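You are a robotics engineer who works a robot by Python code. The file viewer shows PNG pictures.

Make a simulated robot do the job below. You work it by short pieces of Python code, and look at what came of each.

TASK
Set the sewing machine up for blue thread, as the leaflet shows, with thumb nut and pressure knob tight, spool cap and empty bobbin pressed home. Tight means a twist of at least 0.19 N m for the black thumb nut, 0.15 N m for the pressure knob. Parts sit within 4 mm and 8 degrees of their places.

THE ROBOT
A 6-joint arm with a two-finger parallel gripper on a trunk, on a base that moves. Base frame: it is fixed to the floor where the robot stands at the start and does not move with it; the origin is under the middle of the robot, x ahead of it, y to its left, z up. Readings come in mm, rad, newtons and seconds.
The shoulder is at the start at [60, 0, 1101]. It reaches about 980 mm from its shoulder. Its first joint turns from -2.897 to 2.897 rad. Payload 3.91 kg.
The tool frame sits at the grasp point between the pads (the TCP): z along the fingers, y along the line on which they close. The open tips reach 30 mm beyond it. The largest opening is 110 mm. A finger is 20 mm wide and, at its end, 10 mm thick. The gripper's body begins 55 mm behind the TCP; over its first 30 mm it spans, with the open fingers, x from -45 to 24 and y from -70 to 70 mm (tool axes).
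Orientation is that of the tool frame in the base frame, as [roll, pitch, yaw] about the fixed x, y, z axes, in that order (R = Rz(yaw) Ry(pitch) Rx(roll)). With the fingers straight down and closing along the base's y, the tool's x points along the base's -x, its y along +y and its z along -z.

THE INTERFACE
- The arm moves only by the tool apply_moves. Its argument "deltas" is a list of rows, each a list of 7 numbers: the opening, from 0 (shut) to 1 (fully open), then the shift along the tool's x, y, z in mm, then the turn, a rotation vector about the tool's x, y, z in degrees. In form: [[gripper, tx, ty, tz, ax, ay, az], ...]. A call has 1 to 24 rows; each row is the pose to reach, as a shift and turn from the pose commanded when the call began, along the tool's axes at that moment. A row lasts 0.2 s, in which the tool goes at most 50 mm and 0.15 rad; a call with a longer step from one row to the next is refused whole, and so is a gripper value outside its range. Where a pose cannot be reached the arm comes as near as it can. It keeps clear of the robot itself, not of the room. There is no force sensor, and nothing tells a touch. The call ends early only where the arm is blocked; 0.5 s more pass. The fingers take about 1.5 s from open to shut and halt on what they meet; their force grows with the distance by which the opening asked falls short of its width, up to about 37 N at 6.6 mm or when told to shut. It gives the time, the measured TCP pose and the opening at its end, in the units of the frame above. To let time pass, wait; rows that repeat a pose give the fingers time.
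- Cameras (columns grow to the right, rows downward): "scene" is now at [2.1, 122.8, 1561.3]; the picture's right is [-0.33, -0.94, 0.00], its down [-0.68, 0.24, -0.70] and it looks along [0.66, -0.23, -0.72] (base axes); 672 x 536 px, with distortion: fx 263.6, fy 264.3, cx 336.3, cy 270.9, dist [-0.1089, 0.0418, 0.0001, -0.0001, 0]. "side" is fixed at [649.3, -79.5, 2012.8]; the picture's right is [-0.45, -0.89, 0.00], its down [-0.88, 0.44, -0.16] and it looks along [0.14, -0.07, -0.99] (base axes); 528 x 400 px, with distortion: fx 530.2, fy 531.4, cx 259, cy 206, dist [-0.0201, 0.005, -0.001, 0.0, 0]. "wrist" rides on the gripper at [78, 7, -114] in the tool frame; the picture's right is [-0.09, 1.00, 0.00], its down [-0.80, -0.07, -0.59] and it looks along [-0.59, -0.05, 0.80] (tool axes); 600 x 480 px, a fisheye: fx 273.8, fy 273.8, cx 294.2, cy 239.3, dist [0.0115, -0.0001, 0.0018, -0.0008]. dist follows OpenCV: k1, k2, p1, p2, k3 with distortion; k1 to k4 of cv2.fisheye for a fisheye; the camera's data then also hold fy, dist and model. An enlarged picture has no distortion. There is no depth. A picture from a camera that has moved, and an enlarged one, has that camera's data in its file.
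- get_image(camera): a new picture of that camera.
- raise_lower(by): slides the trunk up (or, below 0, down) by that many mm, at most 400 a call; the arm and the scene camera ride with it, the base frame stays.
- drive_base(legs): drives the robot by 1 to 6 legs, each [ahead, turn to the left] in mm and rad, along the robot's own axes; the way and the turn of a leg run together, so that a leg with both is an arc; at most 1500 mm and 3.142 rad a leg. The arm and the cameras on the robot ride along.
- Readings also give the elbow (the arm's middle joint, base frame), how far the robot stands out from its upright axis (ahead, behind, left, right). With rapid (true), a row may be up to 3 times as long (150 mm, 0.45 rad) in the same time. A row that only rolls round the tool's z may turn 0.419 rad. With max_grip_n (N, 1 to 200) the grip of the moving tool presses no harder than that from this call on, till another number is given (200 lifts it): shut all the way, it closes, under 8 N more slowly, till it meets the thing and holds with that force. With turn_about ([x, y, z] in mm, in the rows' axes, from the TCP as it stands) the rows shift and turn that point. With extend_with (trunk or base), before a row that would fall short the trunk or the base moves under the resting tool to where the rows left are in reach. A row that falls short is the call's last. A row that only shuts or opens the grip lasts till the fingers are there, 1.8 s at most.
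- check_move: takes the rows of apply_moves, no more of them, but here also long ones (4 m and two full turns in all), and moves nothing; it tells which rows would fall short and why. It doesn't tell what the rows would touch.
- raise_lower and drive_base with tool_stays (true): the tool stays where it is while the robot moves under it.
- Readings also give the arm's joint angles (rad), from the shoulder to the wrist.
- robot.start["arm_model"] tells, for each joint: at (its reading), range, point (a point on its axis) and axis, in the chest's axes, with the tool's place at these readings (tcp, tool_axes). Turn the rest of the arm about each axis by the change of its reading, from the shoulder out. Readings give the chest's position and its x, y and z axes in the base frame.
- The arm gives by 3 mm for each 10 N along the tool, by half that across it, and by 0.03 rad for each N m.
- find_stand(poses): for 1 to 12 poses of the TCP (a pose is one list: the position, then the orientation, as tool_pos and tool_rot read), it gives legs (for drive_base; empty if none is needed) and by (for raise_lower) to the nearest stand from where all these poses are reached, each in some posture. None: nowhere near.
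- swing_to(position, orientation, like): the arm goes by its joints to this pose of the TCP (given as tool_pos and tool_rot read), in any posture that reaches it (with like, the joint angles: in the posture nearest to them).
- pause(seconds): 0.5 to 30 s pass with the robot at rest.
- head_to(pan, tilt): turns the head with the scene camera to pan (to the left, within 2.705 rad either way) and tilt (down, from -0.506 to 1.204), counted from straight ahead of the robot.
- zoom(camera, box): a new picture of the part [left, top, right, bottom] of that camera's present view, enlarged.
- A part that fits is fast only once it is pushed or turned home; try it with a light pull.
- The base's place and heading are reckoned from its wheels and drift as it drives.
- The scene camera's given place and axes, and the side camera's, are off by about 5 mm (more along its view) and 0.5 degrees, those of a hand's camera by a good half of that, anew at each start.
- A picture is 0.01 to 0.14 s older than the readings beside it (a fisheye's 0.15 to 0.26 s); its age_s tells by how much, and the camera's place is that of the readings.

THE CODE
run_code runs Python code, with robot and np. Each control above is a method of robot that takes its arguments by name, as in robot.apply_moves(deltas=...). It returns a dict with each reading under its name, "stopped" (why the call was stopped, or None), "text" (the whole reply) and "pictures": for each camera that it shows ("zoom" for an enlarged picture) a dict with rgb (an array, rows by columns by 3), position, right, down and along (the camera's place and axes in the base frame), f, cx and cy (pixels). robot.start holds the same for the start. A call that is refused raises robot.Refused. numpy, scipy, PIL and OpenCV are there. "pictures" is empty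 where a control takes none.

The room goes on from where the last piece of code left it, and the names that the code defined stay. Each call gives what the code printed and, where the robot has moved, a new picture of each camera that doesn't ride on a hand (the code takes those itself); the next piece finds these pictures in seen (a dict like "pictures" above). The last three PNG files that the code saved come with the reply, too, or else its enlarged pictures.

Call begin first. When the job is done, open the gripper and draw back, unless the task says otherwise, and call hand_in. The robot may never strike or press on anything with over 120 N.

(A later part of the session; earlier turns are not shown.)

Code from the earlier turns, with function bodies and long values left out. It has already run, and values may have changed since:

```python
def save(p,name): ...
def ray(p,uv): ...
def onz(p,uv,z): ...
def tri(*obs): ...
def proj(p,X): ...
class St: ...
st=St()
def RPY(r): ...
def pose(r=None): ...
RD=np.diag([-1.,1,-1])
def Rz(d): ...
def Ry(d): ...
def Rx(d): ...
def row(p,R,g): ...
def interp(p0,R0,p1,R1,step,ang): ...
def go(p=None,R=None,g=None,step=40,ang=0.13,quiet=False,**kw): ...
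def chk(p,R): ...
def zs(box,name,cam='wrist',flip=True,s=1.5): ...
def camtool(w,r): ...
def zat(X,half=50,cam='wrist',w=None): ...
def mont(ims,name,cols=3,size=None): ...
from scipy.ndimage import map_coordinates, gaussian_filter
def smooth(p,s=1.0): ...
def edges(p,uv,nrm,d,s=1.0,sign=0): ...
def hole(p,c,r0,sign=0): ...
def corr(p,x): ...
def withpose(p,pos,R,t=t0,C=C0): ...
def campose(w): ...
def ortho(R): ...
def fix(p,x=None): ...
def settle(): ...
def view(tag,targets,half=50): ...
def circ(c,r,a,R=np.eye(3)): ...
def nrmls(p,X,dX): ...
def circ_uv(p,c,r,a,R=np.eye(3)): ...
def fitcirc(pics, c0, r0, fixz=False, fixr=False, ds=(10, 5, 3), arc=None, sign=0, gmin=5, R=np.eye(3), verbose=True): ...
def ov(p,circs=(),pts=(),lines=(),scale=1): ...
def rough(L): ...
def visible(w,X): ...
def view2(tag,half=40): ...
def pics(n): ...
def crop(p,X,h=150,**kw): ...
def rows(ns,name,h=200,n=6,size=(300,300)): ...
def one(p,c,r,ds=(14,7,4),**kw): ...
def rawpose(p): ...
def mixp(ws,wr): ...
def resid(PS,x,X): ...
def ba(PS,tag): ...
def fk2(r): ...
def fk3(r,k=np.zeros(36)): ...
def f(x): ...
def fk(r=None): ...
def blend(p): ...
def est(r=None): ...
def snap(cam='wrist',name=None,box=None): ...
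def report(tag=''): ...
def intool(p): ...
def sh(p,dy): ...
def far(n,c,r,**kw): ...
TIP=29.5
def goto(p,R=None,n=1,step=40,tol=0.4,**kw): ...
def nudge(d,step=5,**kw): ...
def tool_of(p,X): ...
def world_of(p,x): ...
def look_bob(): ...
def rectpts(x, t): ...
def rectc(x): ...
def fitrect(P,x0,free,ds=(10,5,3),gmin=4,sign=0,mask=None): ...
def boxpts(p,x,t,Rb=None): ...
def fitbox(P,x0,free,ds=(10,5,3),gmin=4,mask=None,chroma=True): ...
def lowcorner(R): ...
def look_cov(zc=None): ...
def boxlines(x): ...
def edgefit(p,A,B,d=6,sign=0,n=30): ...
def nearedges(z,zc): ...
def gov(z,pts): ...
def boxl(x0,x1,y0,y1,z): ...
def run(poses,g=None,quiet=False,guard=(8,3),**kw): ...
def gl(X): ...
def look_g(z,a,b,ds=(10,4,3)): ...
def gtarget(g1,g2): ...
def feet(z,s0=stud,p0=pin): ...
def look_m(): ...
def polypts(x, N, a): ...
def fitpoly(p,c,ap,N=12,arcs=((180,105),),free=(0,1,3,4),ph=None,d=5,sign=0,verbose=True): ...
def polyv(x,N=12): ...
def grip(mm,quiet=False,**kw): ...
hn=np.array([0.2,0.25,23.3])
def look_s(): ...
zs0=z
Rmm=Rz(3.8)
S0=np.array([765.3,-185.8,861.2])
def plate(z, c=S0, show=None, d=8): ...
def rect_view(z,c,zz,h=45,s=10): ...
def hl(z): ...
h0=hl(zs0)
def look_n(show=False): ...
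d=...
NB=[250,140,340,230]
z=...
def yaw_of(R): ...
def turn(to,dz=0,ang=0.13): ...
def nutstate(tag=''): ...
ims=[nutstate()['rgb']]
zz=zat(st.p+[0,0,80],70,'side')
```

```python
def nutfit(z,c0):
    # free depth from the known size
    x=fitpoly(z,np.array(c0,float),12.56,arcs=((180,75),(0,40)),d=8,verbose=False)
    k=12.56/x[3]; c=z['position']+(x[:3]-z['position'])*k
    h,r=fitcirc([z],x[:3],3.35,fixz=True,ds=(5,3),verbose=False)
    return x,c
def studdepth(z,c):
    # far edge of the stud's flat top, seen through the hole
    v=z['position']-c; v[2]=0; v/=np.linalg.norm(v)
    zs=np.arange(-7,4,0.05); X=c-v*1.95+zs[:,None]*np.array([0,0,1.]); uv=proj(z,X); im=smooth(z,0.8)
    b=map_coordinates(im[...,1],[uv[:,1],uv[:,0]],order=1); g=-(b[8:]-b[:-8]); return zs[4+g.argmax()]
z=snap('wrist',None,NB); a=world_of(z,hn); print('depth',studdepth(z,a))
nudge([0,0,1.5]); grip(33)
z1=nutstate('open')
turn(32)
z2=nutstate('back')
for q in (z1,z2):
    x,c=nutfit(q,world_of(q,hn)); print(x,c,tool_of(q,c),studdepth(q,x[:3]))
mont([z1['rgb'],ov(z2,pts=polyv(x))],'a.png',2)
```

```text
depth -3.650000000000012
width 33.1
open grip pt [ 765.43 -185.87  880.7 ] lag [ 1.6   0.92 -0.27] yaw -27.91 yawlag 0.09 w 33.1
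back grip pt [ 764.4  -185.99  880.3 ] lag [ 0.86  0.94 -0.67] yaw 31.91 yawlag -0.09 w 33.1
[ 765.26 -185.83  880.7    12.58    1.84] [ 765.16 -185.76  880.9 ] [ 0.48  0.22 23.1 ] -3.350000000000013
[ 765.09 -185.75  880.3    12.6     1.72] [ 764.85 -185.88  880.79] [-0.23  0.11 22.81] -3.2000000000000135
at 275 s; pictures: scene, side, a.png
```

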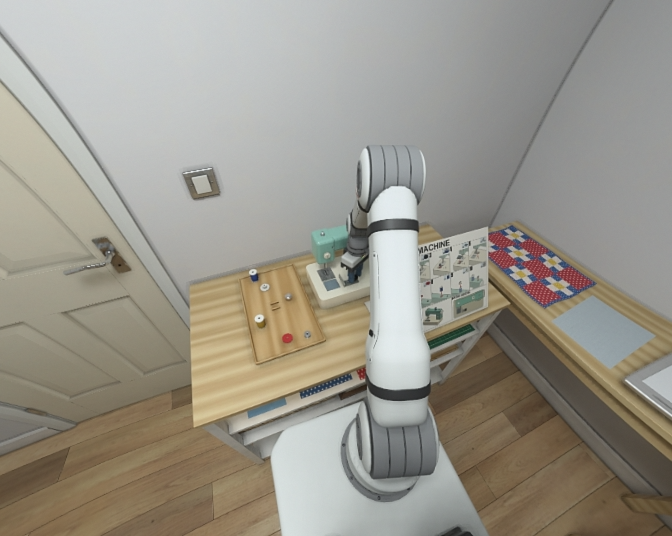

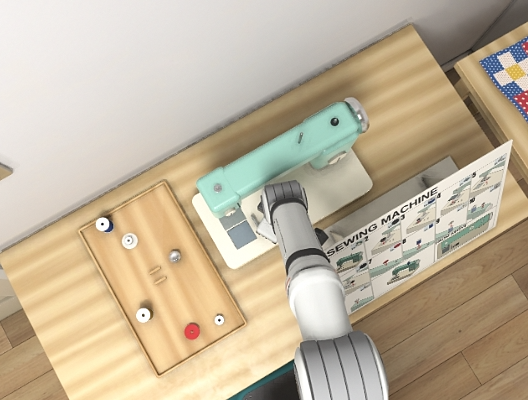

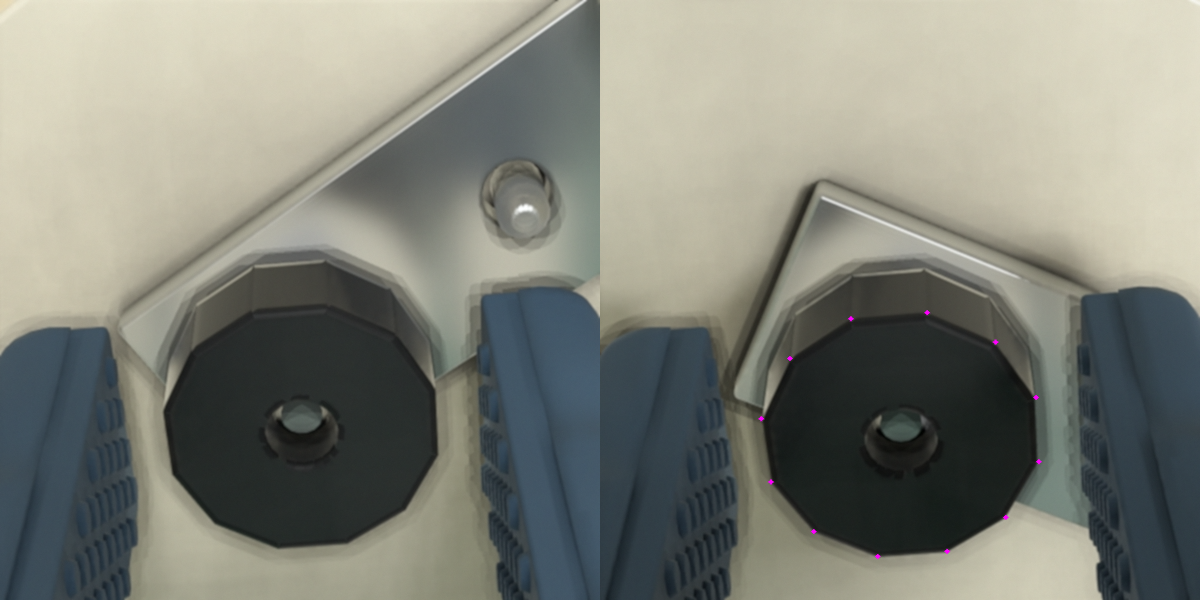

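```python
log=[]; st.nz=880.7; st.ns=1
def stroke(F=20,press=1.2,dz=0.4,steps=(2,-28)):
    z=snap('wrist',None,NB); x,c=nutfit(z,np.r_[765.1,-185.8,st.nz]); 
    tgt=np.r_[x[:2],st.nz]; d=tgt-world_of(z,[0,0.2,TIP-6.0])
    d=np.where(abs(d)>0.35,d*[0.7,0.7,0.9],0)
    if np.any(d): nudge(d)
    ph=(x[4]-yaw_of(st.R)+15)%30-15
    if abs(ph)>1.0: turn(yaw_of(st.R)+ph)
    grip(0,max_grip_n=F,quiet=True); nudge([0,0,-press])
    lags=[]
    for s in steps:
        turn(s,-dz/len(steps)); lag=yaw_of(est()[1])-yaw_of(st.R); lags.append(lag)
        if lag>0.45: break
    ze=snap('wrist',None,NB); w=st.r['width']
    if lag>0.45: print('resistance',lags,w); return ze,True
    nudge([0,0,press]); grip(33,quiet=True)
    z=snap('wrist',None,NB); x,c=nutfit(z,np.r_[765.1,-185.8,st.nz-dz]); sd=studdepth(z,x[:3]); st.ns+=1
    print(st.ns,'lags',np.array(lags),'w',w,'nut',c,'phase',round((x[4]-yaw_of(z['fk'][1])+15)%30-15,2),'depth',round(sd,2),'tool',tool_of(z,c))
    st.nz=min(st.nz,877.3-sd) if -4<sd<0 else st.nz-dz
    turn(32); return z,False
ims=[]
for i in range(4):
    z,stop=stroke(); ims.append(z['rgb'])
    if stop: break
mont(ims,'a.png',4,(450,450))
```

```text
2 lags [-0.07 -0.17] w 24.0 nut [ 765.09 -185.85  880.36] phase -1.23 depth -3.05 tool [ 0.31  1.21 23.17]
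3 lags [-0.15 -0.11] w 23.3 nut [ 764.61 -185.59  880.24] phase 6.64 depth -2.95 tool [-0.05  1.24 23.57]
4 lags [-0.13 -0.06] w 25.0 nut [ 764.82 -185.33  880.01] phase 0.72 depth -2.75 tool [ 0.03  0.22 23.96]
5 lags [ 0.09 -0.07] w 24.2 nut [ 764.99 -185.49  879.69] phase 0.64 depth -2.6 tool [-0.03  0.19 23.46]
at 324 s; pictures: scene, side, a.png
```

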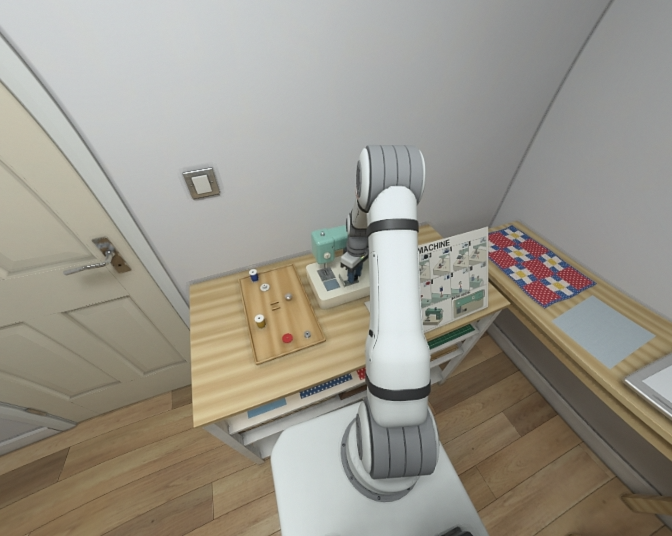

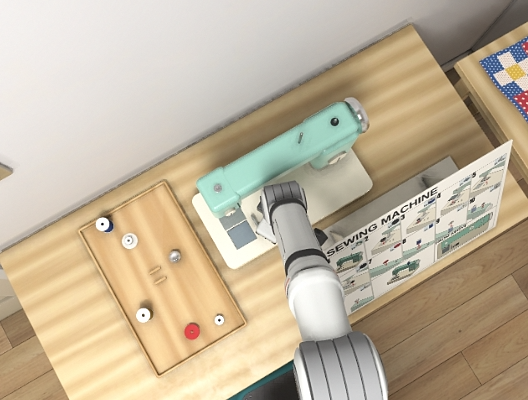

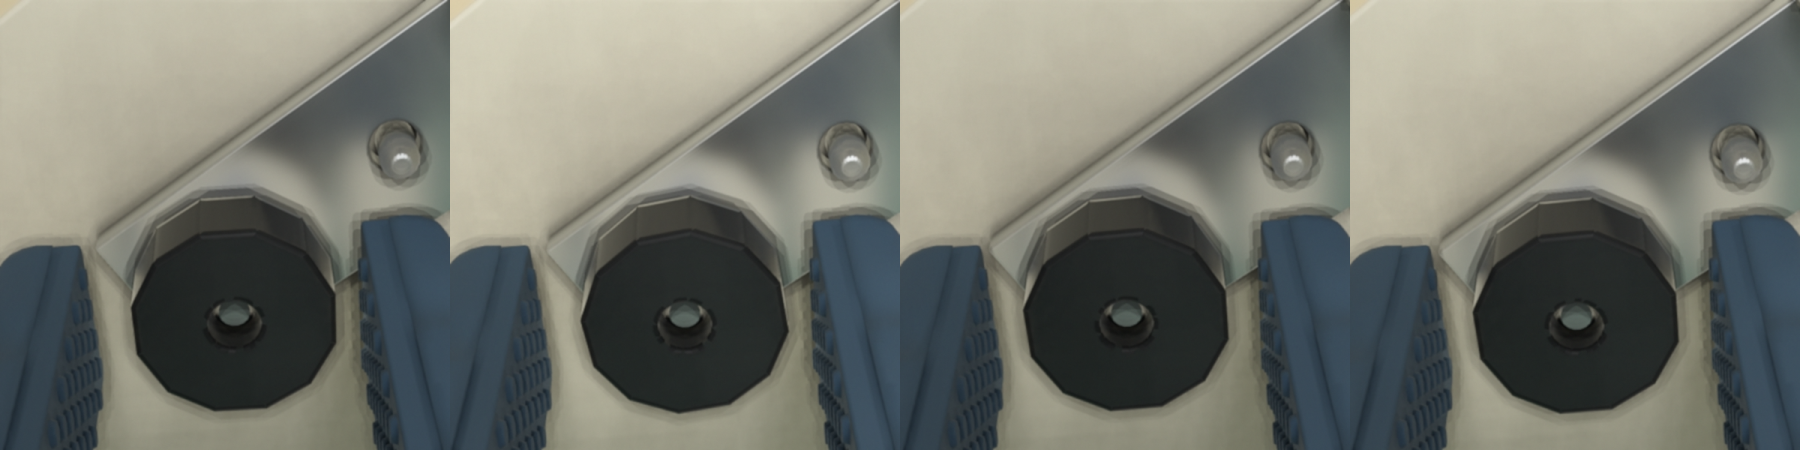

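```python
ims=[]
for i in range(8):
    z,stop=stroke(dz=0.17); ims.append(z['rgb'])
    if stop: break
mont(ims,'a.png',4,(450,450))
```

```text
6 lags [-0.29  0.02] w 23.3 nut [ 765.04 -185.89  880.01] phase 6.63 depth -2.4 tool [ 0.23  0.19 23.  ]
7 lags [ 0.   -0.17] w 25.0 nut [ 764.95 -185.88  879.75] phase 0.44 depth -2.25 tool [ 0.41  0.19 22.68]
8 lags [ 0.15 -0.2 ] w 24.3 nut [ 764.78 -185.48  879.47] phase -0.88 depth -2.15 tool [ 0.54  0.2  23.81]
9 lags [-0.27  0.09] w 23.6 nut [ 764.91 -185.45  879.38] phase 6.64 depth -1.95 tool [ 0.14  0.2  23.57]
10 lags [0.2 0.2] w 25.1 nut [ 765.18 -185.73  879.43] phase 1.69 depth -1.7 tool [-1.13  1.37 22.52]
11 lags [-0.05  0.07] w 24.0 nut [ 764.84 -185.32  878.84] phase -0.65 depth -1.55 tool [ 0.76  1.21 22.04]
12 lags [-0.09 -0.07] w 23.6 nut [ 764.57 -185.64  878.93] phase 6.74 depth -1.4 tool [ 0.3   0.19 22.98]
13 lags [ 0.06 -0.06] w 25.0 nut [ 765.21 -185.45  878.89] phase 0.14 depth -1.3 tool [ 0.34  0.2  23.29]
at 423 s; pictures: scene, side, a.png
```

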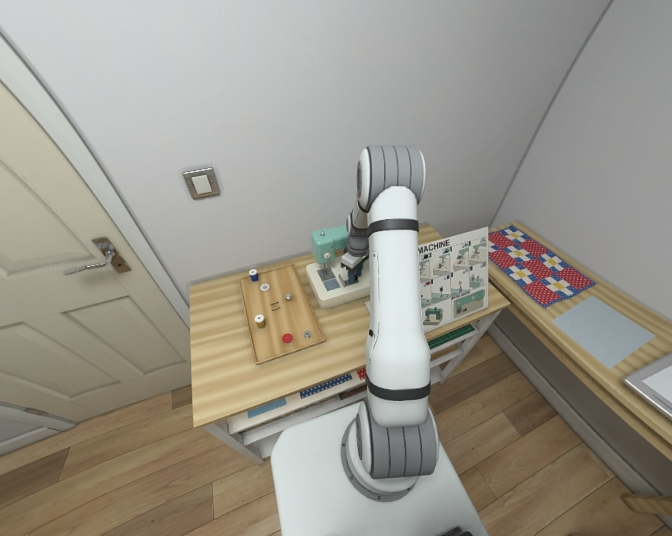

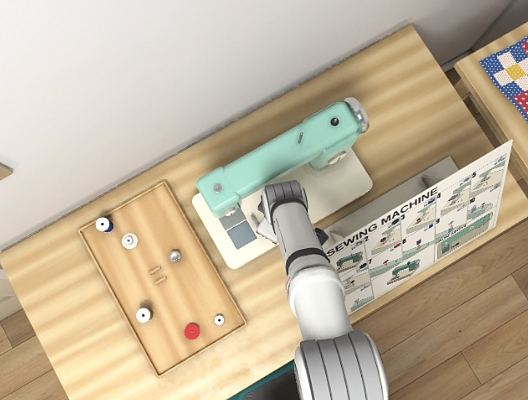

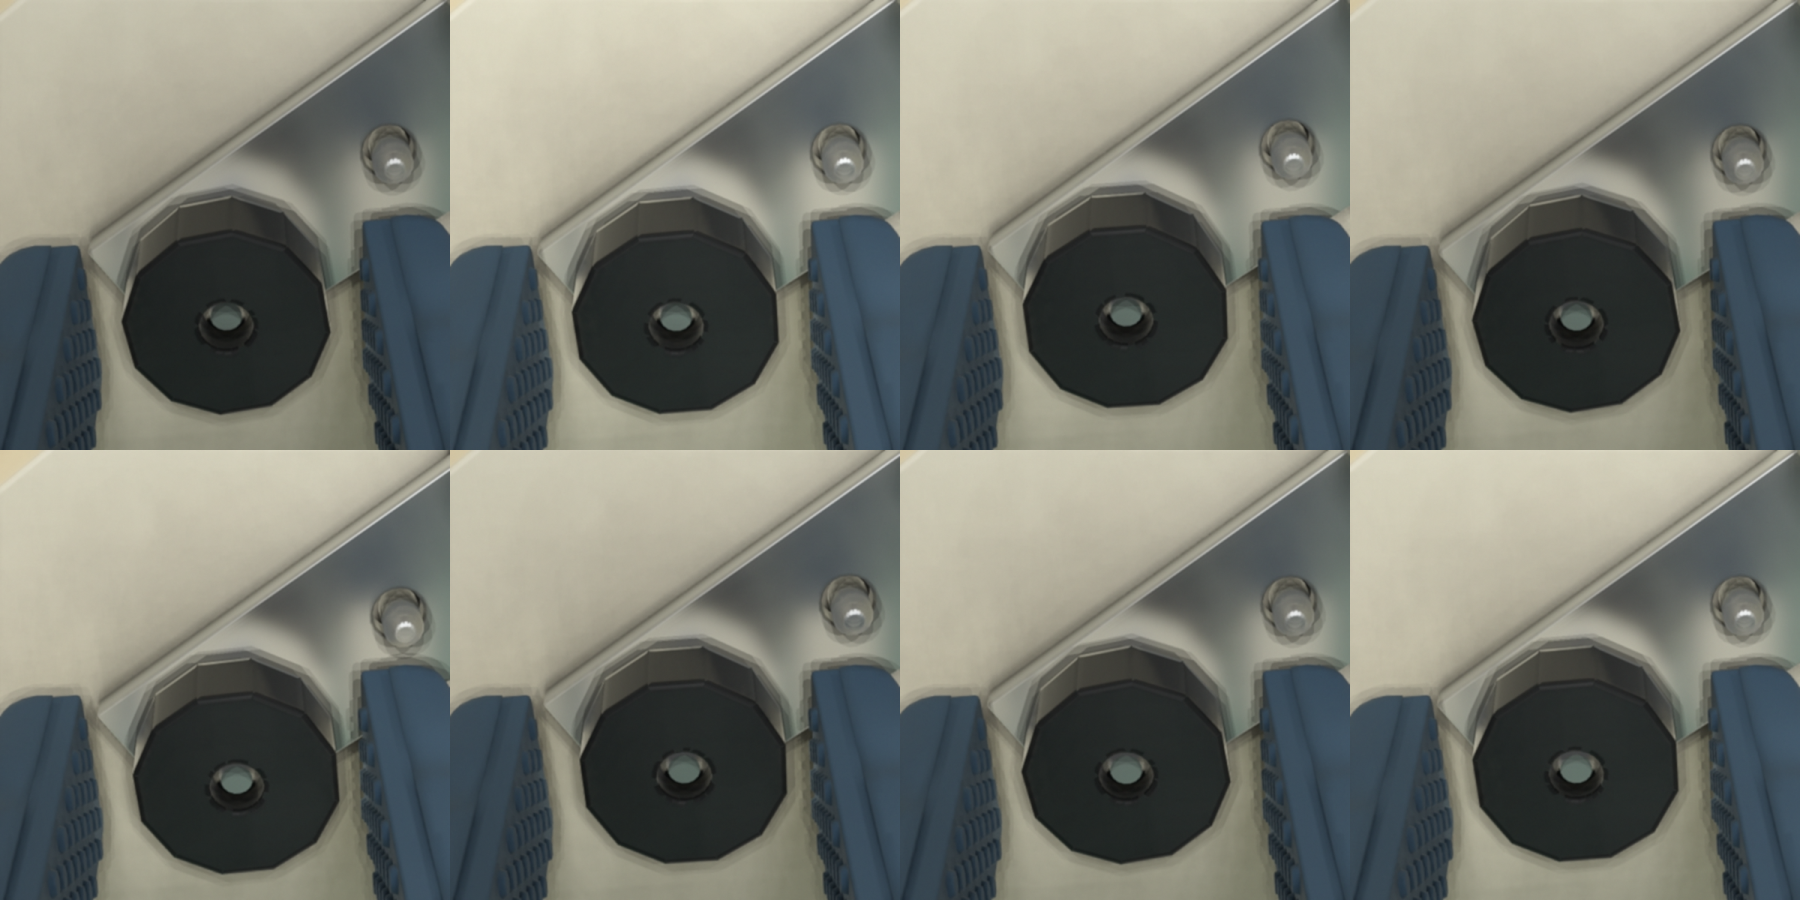

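```python
ims=[]
for i in range(8):
    z,stop=stroke(dz=0.17); ims.append(z['rgb'])
    if stop: break
mont(ims,'a.png',4,(450,450))
```

```text
14 lags [0.   0.07] w 24.1 nut [ 764.42 -185.61  878.17] phase -1.53 depth -1.1 tool [ 0.75  0.23 23.59]
15 lags [-0.17 -0.15] w 23.5 nut [ 764.93 -185.01  878.39] phase 6.68 depth -1.0 tool [ 1.09  1.02 22.94]
16 lags [ 0.   -0.36] w 24.9 nut [ 765.   -186.    878.14] phase 0.32 depth -0.7 tool [ 0.6   0.2  23.48]
17 lags [-0.07 -0.22] w 23.5 nut [ 765.22 -185.42  878.8 ] phase -5.88 depth -0.55 tool [ 1.1   0.2  23.06]
18 lags [0.02 0.02] w 23.5 nut [ 765.04 -185.78  878.06] phase 6.4 depth -0.4 tool [-0.    1.22 23.15]
19 lags [-0.1   0.22] w 25.1 nut [ 765.07 -185.41  877.78] phase 0.24 depth -0.2 tool [ 0.46  0.2  23.31]
20 lags [-0.25  0.09] w 24.0 nut [ 764.83 -185.23  878.23] phase -2.05 depth -0.1 tool [-0.21  0.67 23.12]
21 lags [-0.23  0.1 ] w 23.2 nut [ 764.73 -185.7   877.33] phase 6.68 depth 0.1 tool [ 0.09  0.21 22.96]
at 522 s; pictures: scene, side, a.png
```

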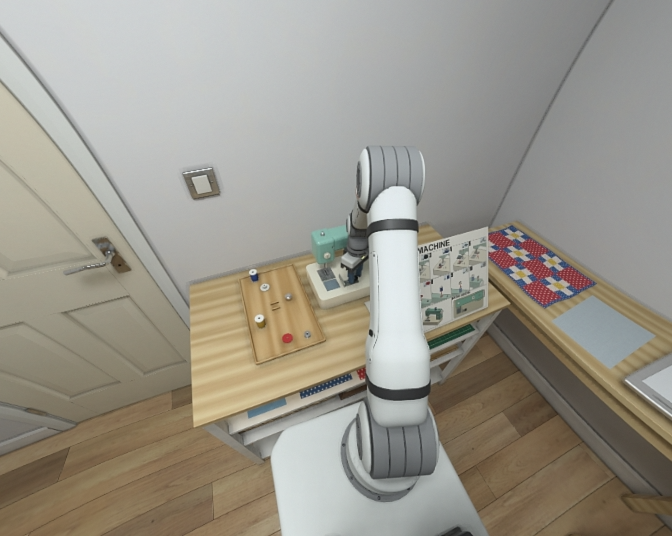

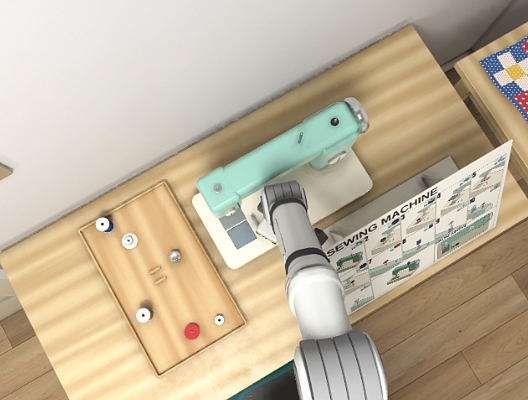

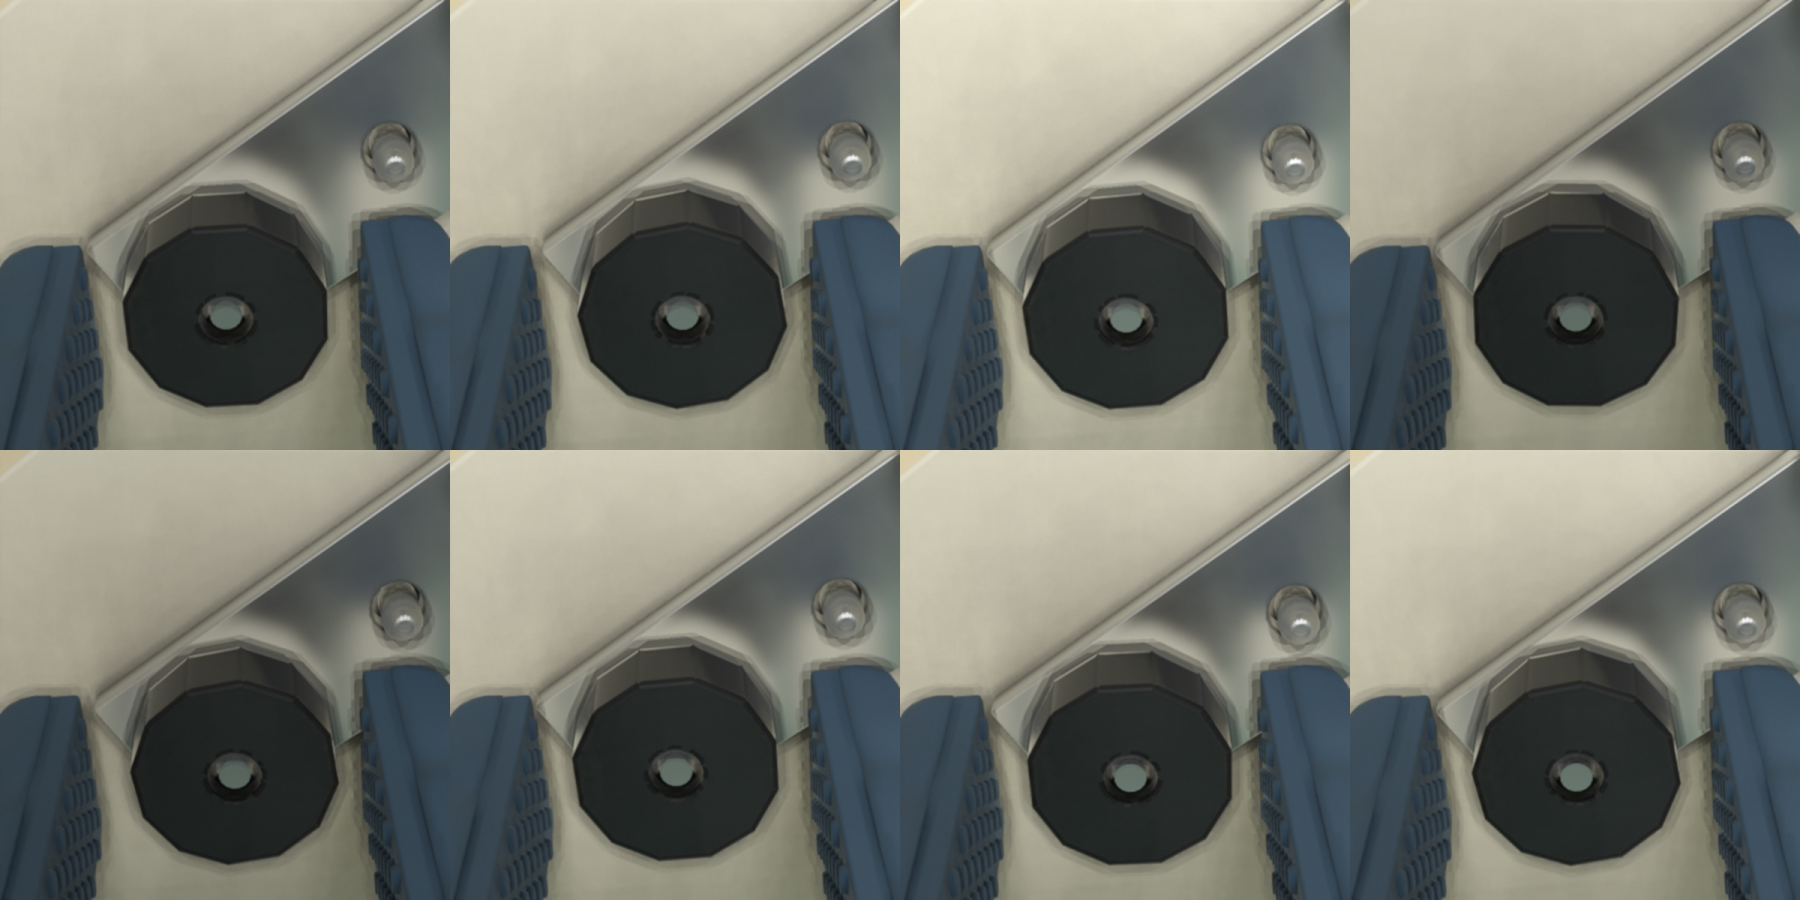

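```python
ims=[]
for i in range(8):
    z,stop=stroke(dz=0.17); ims.append(z['rgb'])
    if stop: break
mont(ims,'a.png',4,(450,450))
```

```text
22 lags [-0.22 -0.4 ] w 25.0 nut [ 764.79 -185.73  877.34] phase 0.36 depth 0.3 tool [ 1.05  1.01 23.36]
23 lags [0.12 0.15] w 24.1 nut [ 764.97 -185.25  876.81] phase -1.37 depth 0.4 tool [ 0.31  0.09 24.16]
24 lags [ 0.01 -0.09] w 23.1 nut [ 764.93 -185.86  877.11] phase 7.77 depth 0.5 tool [ 0.28  1.19 23.89]
25 lags [-0.07  0.28] w 23.6 nut [ 765.1  -185.29  876.83] phase -6.23 depth 0.55 tool [-0.48  1.4  22.91]
26 lags [-0.1  0.1] w 23.6 nut [ 764.83 -185.49  876.23] phase 9.95 depth 0.6 tool [-0.35  1.24 24.18]
27 lags [ 0.22 -0.11] w 23.5 nut [ 764.64 -185.94  876.63] phase 7.77 depth 0.65 tool [-0.51  0.2  22.47]
28 lags [ 0.2  -0.13] w 23.6 nut [ 764.82 -185.37  876.51] phase 6.26 depth 0.65 tool [-0.29  0.2  22.25]
29 lags [ 0.02 -0.15] w 23.9 nut [ 764.59 -185.95  876.52] phase 4.76 depth 0.65 tool [ 0.04  0.65 21.78]
at 627 s; pictures: scene, side, a.png
```

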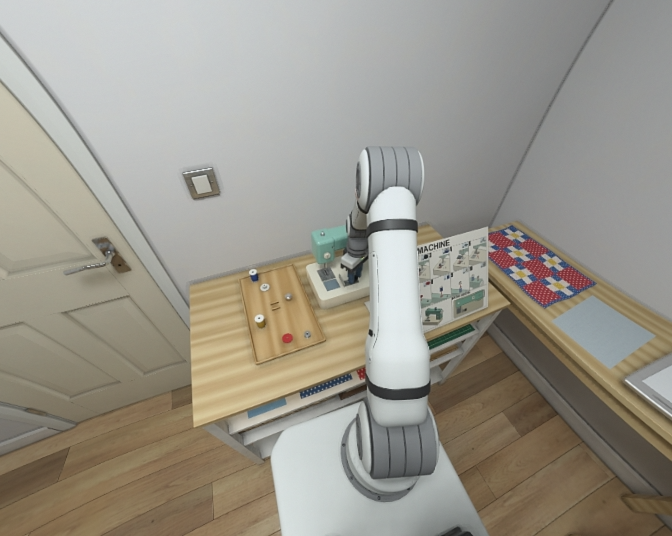

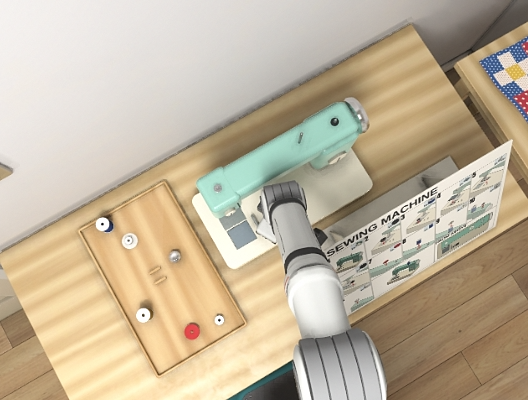

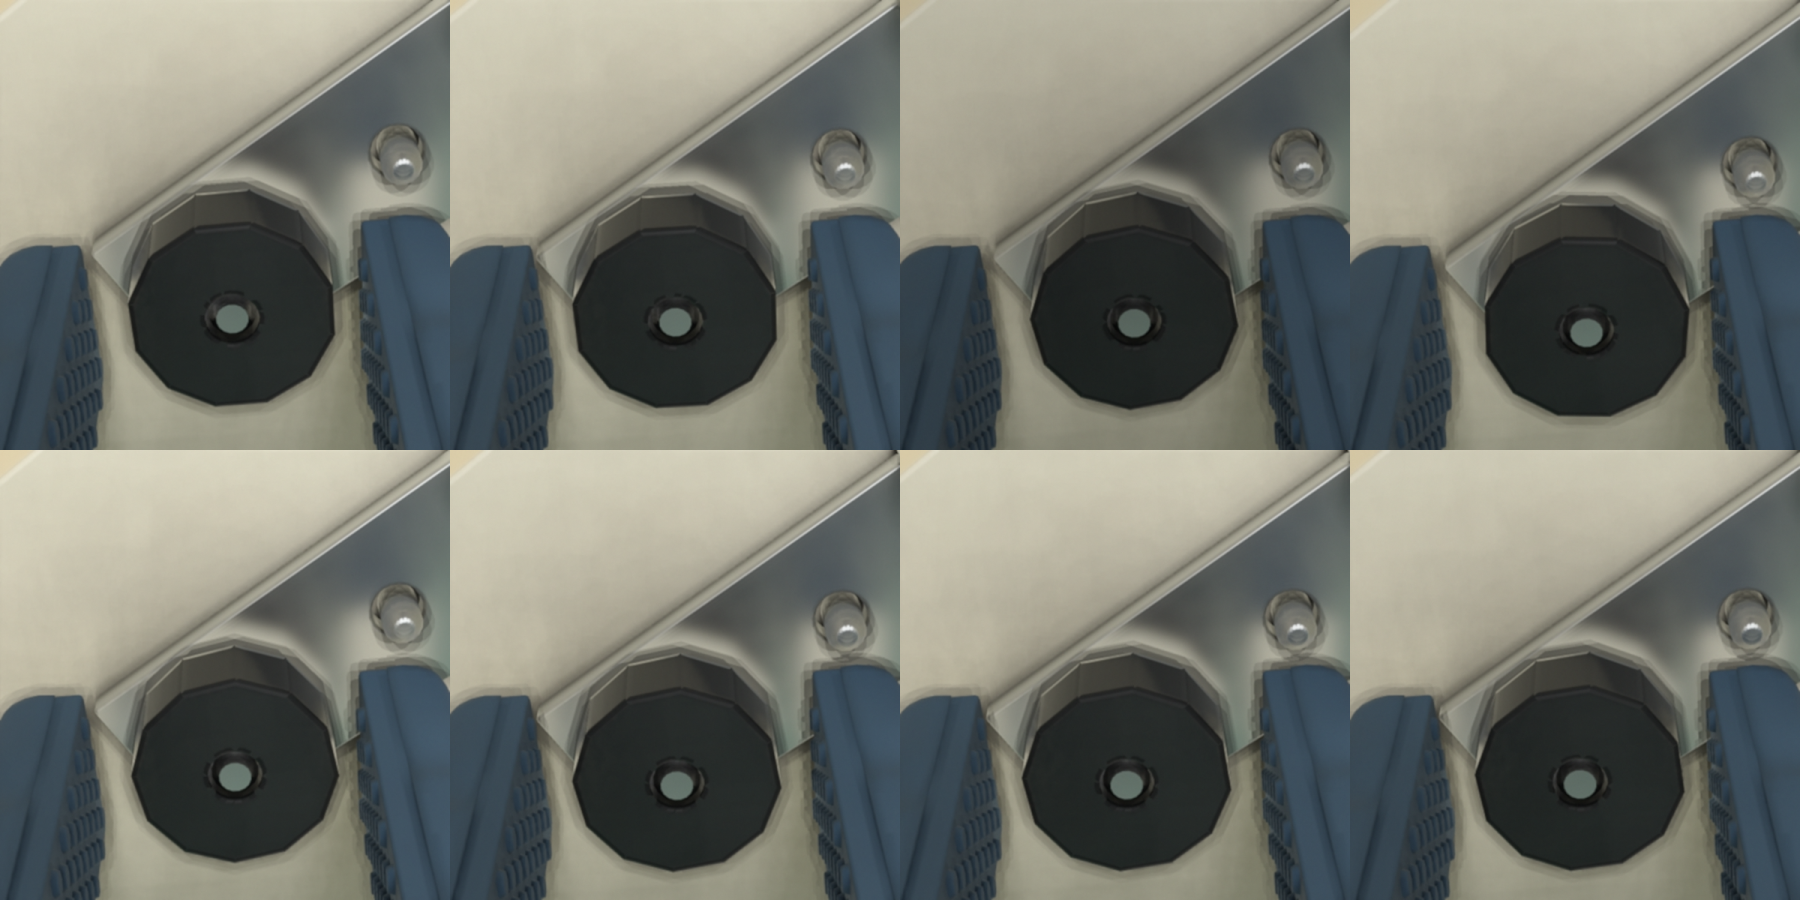

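```python
st.nz=876.4
def nutphase(z,ph=None):
    c=np.r_[765.0,-185.6,st.nz]
    x=fitpoly(z,c,12.56,arcs=((180,60),(0,45)),d=10,verbose=False); x=fitpoly(z,x[:3],12.56,arcs=((180,60),(0,45)),d=4,verbose=False); return x
def centre_nut(depth=6.8):
    for i in range(2):
        z=snap('wrist',None,NB); x=nutphase(z); d=x[:3]-world_of(z,[0,0.2,TIP-depth]); d=np.where(abs(d)>0.4,d*[0.7,0.7,0.9],0)
        if np.any(d): nudge(d)
    return x
x=centre_nut(); print(x)
for y in (x[4]+30,x[4],x[4]-30):
    turn(y); grip(0,max_grip_n=200); z=snap('wrist',None,NB); print(y,nutphase(z)); grip(33,quiet=True)
```

```text
[ 764.27 -185.89  876.4    12.58    6.41]
width 24.9
36.409610118625224 [ 764.6  -185.97  876.4    12.63    6.5 ]
width 23.7
6.409610118625226 [ 765.31 -185.74  876.4    12.59    6.31]
width 23.8
-23.590389881374776 [ 765.53 -185.57  876.4    12.64    6.72]
at 643 s; pictures: scene, side, 1200_zoom.png, 1207_zoom.png, 1214_zoom.png
```

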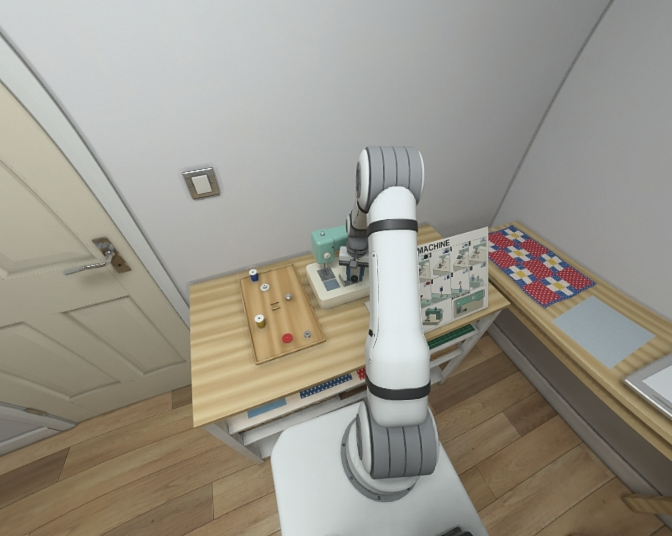

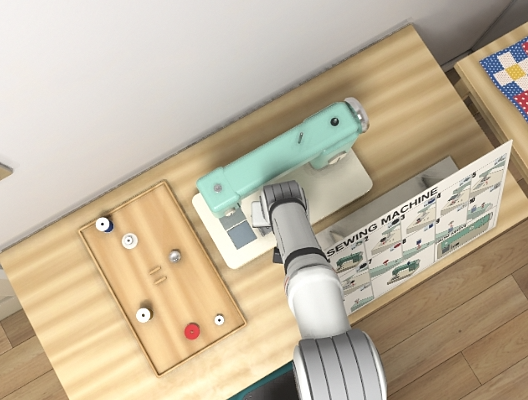

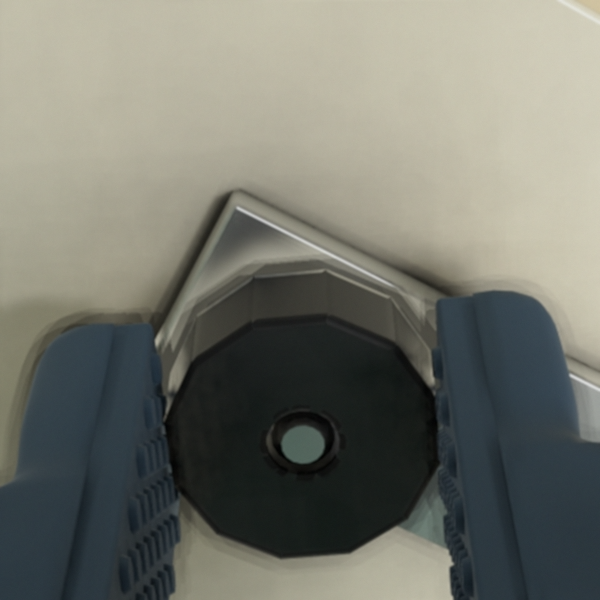

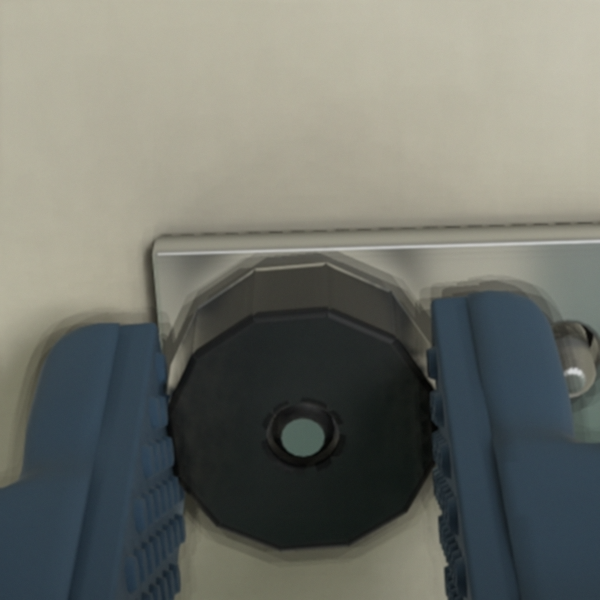

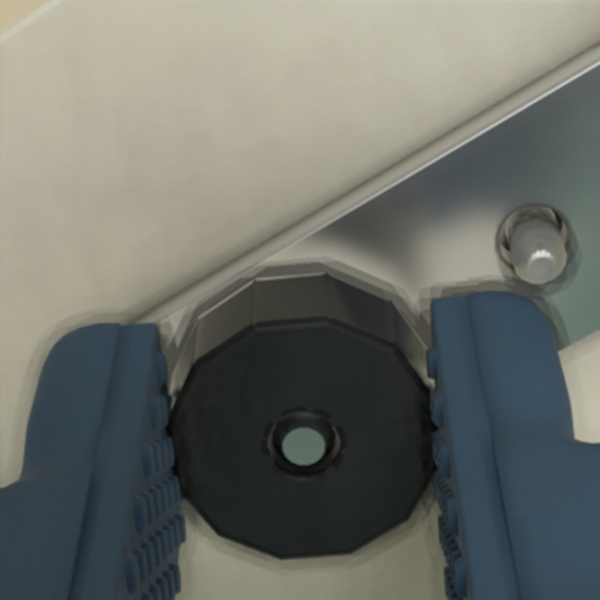

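```python
turn(36.4); centre_nut(); grip(0,max_grip_n=200)
def tstep(dy,fn):
    run([(st.p,Rz(dy)@st.R)],quiet=True); r0=st.r; l0=yaw_of(est()[1])-yaw_of(st.R); settle()
    z=snap('wrist',None,NB); x=fn(z); l1=yaw_of(z['fk'][1])-yaw_of(st.R)
    print('cmd',round(yaw_of(st.R),1),'lag',round(l0,2),round(l1,2),'phase',round(x[4],2),'w',st.r['width'],'j6',r0['joint angles'][6]); return z,x,l1
for i in range(8):
    z,x,l=tstep(-3,nutphase)
    if l>0.9: break
save(z,'a.png')
```

```text
width 24.7
cmd 33.4 lag 0.45 0.2 phase 5.75 w 24.9 j6 -0.862
cmd 30.4 lag 0.32 0.3 phase 5.18 w 24.9 j6 -0.806
cmd 27.4 lag 0.38 0.17 phase 4.8 w 24.3 j6 -0.754
cmd 24.4 lag 0.45 0.22 phase 4.74 w 24.5 j6 -0.702
cmd 21.4 lag -0.09 -0.14 phase 4.68 w 24.4 j6 -0.642
cmd 18.4 lag -0.25 -0.25 phase 4.74 w 23.8 j6 -0.586
cmd 15.4 lag 0.23 0.15 phase 4.89 w 23.3 j6 -0.541
cmd 12.4 lag 0.54 0.23 phase 4.57 w 23.2 j6 -0.497
at 657 s; pictures: scene, side, a.png
```

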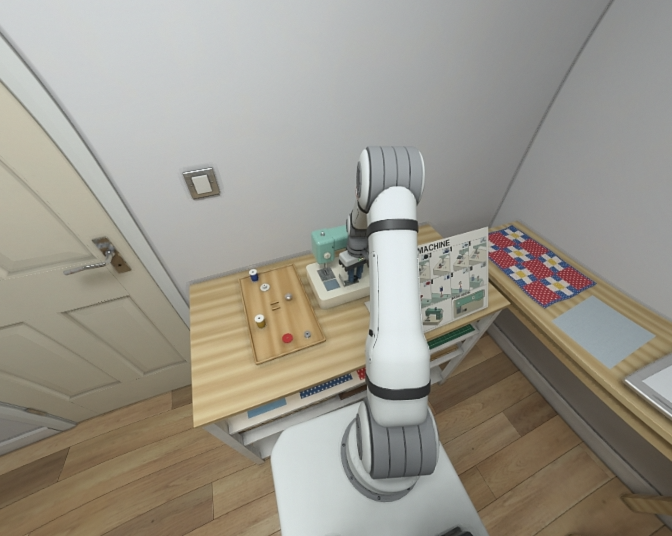

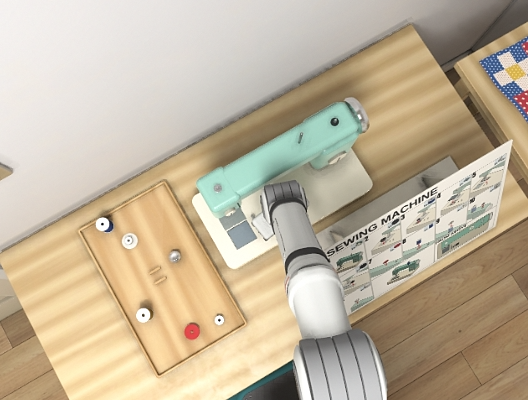

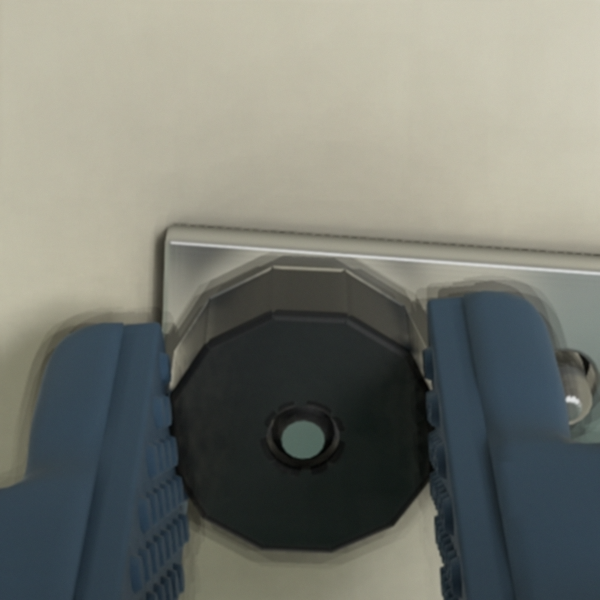

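```python
for i in range(7):
    z,x,l=tstep(-2,nutphase)
    if l>0.9: break
save(z,'a.png')
```

```text
cmd 10.4 lag 0.76 0.4 phase 3.78 w 23.2 j6 -0.469
cmd 8.4 lag 0.68 0.22 phase 1.7 w 23.2 j6 -0.436
cmd 6.4 lag 0.55 0.2 phase 0.04 w 23.2 j6 -0.391
cmd 4.4 lag 0.71 0.33 phase 28.13 w 23.2 j6 -0.361
cmd 2.4 lag 0.39 -0.03 phase 26.1 w 23.2 j6 -0.323
cmd 0.4 lag 0.82 0.36 phase 24.55 w 23.2 j6 -0.298
cmd -1.6 lag 0.7 0.26 phase 22.56 w 23.2 j6 -0.262
at 664 s; pictures: scene, side, a.png
```

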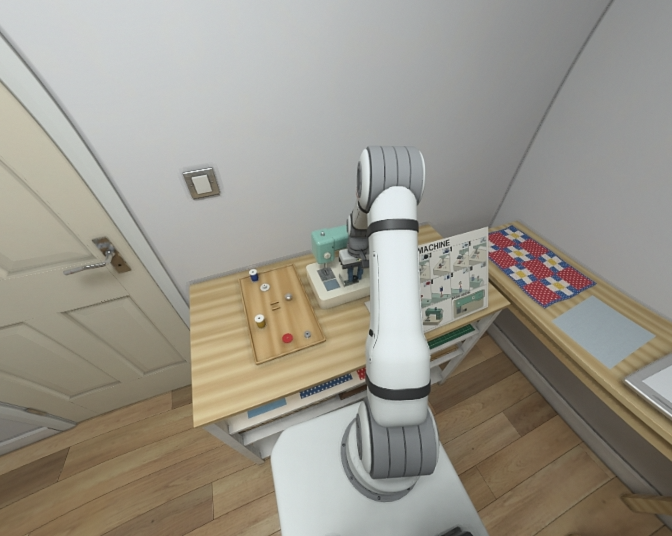

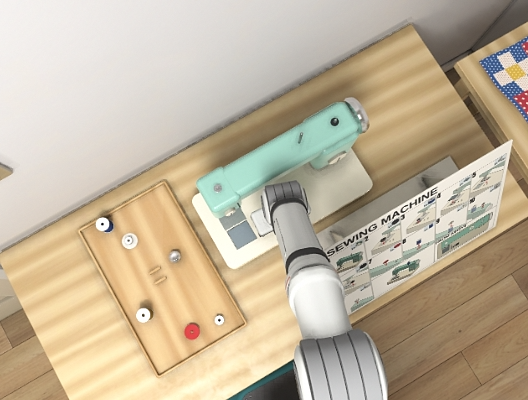

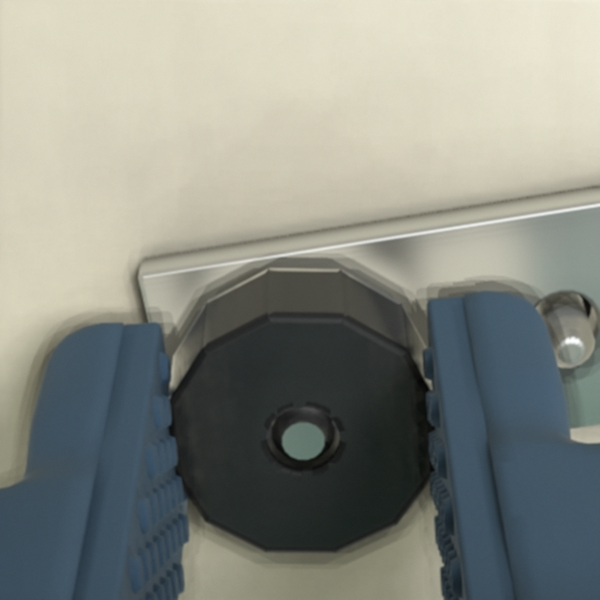

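```python
for i in range(9):
    z,x,l=tstep(-3,nutphase)
    if l>0.75: break
save(z,'a.png')
```

```text
cmd -4.6 lag 0.78 0.47 phase 20.15 w 23.3 j6 -0.209
cmd -7.6 lag 0.59 0.19 phase 16.93 w 23.3 j6 -0.152
cmd -10.6 lag 0.92 0.42 phase 14.21 w 23.3 j6 -0.106
cmd -13.6 lag 0.63 0.27 phase 11.28 w 23.3 j6 -0.052
cmd -16.6 lag 0.98 0.4 phase 8.59 w 23.3 j6 -0.003
cmd -19.6 lag 0.71 0.39 phase 5.67 w 23.3 j6 0.054
cmd -22.6 lag 0.58 0.18 phase 2.58 w 23.3 j6 0.105
cmd -25.6 lag 0.93 0.43 phase 29.94 w 23.3 j6 0.154
cmd -28.6 lag 0.88 0.39 phase 27.01 w 23.0 j6 0.209
at 673 s; pictures: scene, side, a.png
```

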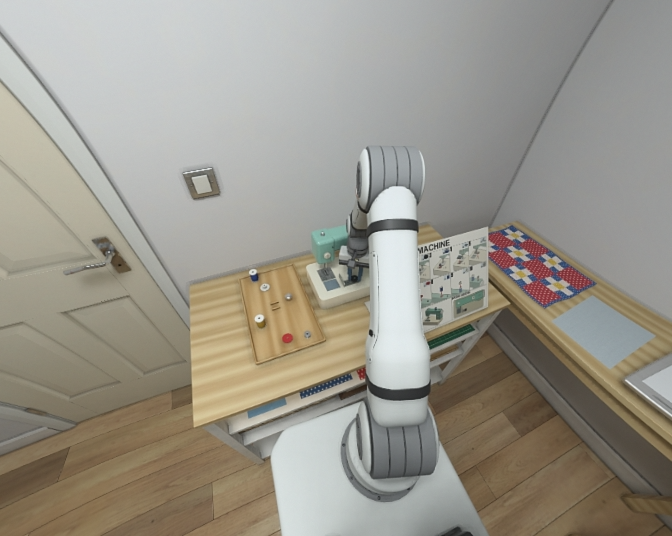

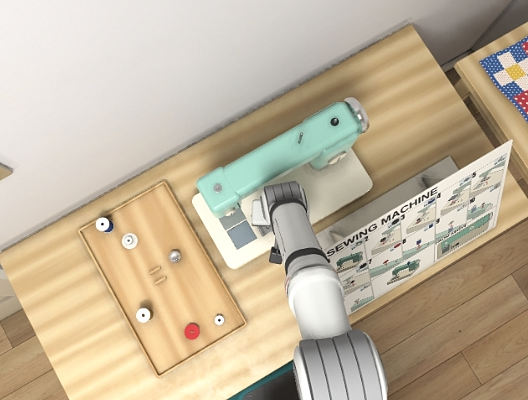

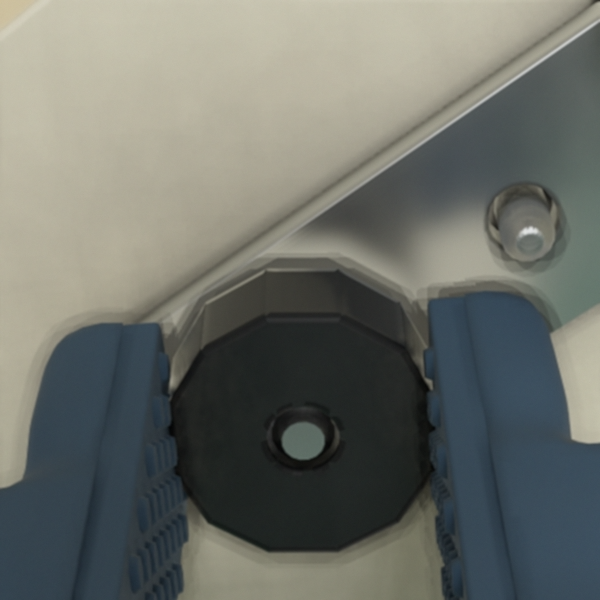

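```python
turn(yaw_of(st.R)+1.5); grip(33)
z=snap('wrist',None,NB); x=nutphase(z); print(x, studdepth(z,x[:3]))
turn(35)
L=[]
for i in range(10):
    run([(st.p,Rz(-3)@st.R)],quiet=True); l0=yaw_of(est()[1])-yaw_of(st.R); settle(); L.append((l0,yaw_of(est()[1])-yaw_of(st.R)))
print('baseline',np.mean(L,0),np.std(L,0))
y=x[4]-60+7.5+45; print(y); turn(y); centre_nut(); grip(0,max_grip_n=200)
L=[]
for i in range(8):
    z,x,l=tstep(-3,nutphase); L.append(l)
    if l>0.85: break
save(z,'a.png')
```

```text
width 33.2
[ 765.03 -185.77  876.4    12.58   26.84] 0.6499999999999728
baseline [-0.13 -0.11] [0.14 0.14]
19.344553338264006
width 23.2
cmd 16.3 lag 0.46 0.32 phase 25.32 w 23.2 j6 -0.557
cmd 13.3 lag 0.56 0.2 phase 22.76 w 23.3 j6 -0.508
cmd 10.3 lag 1.0 0.54 phase 20.14 w 23.3 j6 -0.469
cmd 7.3 lag 0.58 0.05 phase 16.91 w 23.3 j6 -0.414
cmd 4.3 lag 0.96 0.38 phase 14.98 w 23.3 j6 -0.358
cmd 1.3 lag 0.95 0.43 phase 12.13 w 23.3 j6 -0.307
cmd -1.7 lag 1.05 0.49 phase 9.27 w 23.3 j6 -0.257
cmd -4.7 lag 1.18 0.45 phase 6.59 w 23.3 j6 -0.206
at 702 s; pictures: scene, side, a.png
```

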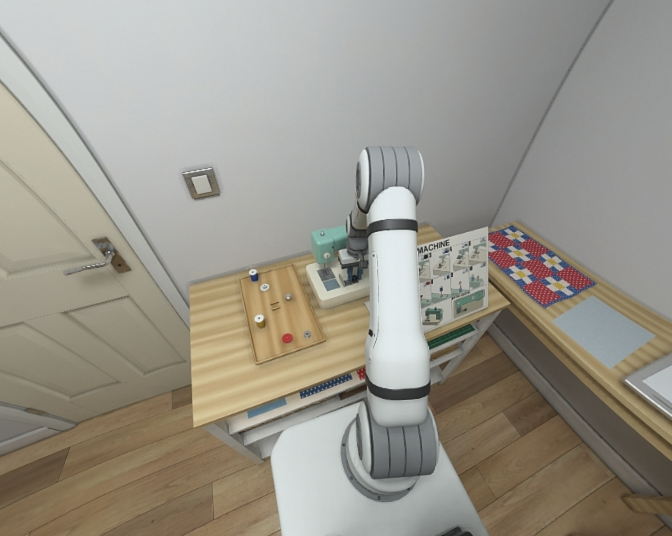

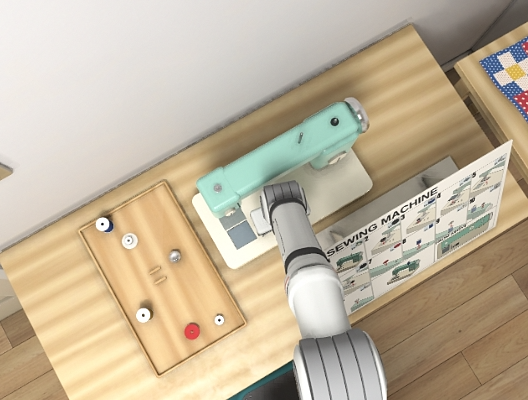

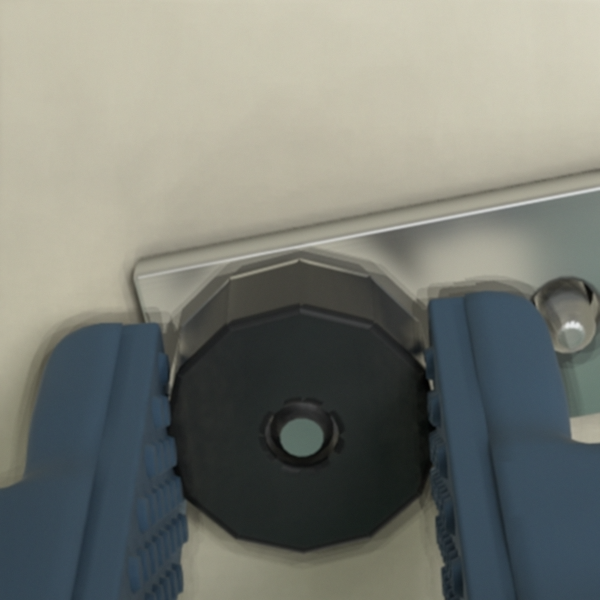

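```python
turn(yaw_of(st.R)+1.5); grip(34)
z=snap('wrist',None,NB); print(nutphase(z))
nudge([0,0,30],step=8); turn(0)
z=zat(S0,60); save(z,'a.png')
go([740,-150,1000],quiet=True,step=25); go([740,-130,1150],quiet=True)
pk=np.array([856,-96.4,1036.]); sp=np.array([866,-274,1078.]); wi=np.array([872,-355,1036.])
for p in ([866,-274,1200],[872,-355,1120],[866,-274,1130]): chk(p,RD)
```

```text
width 34.0
[ 764.93 -185.75  876.4    12.6     6.42]
every row is in reach
every row is in reach
every row is in reach
at 710 s; pictures: scene, side, a.png
```

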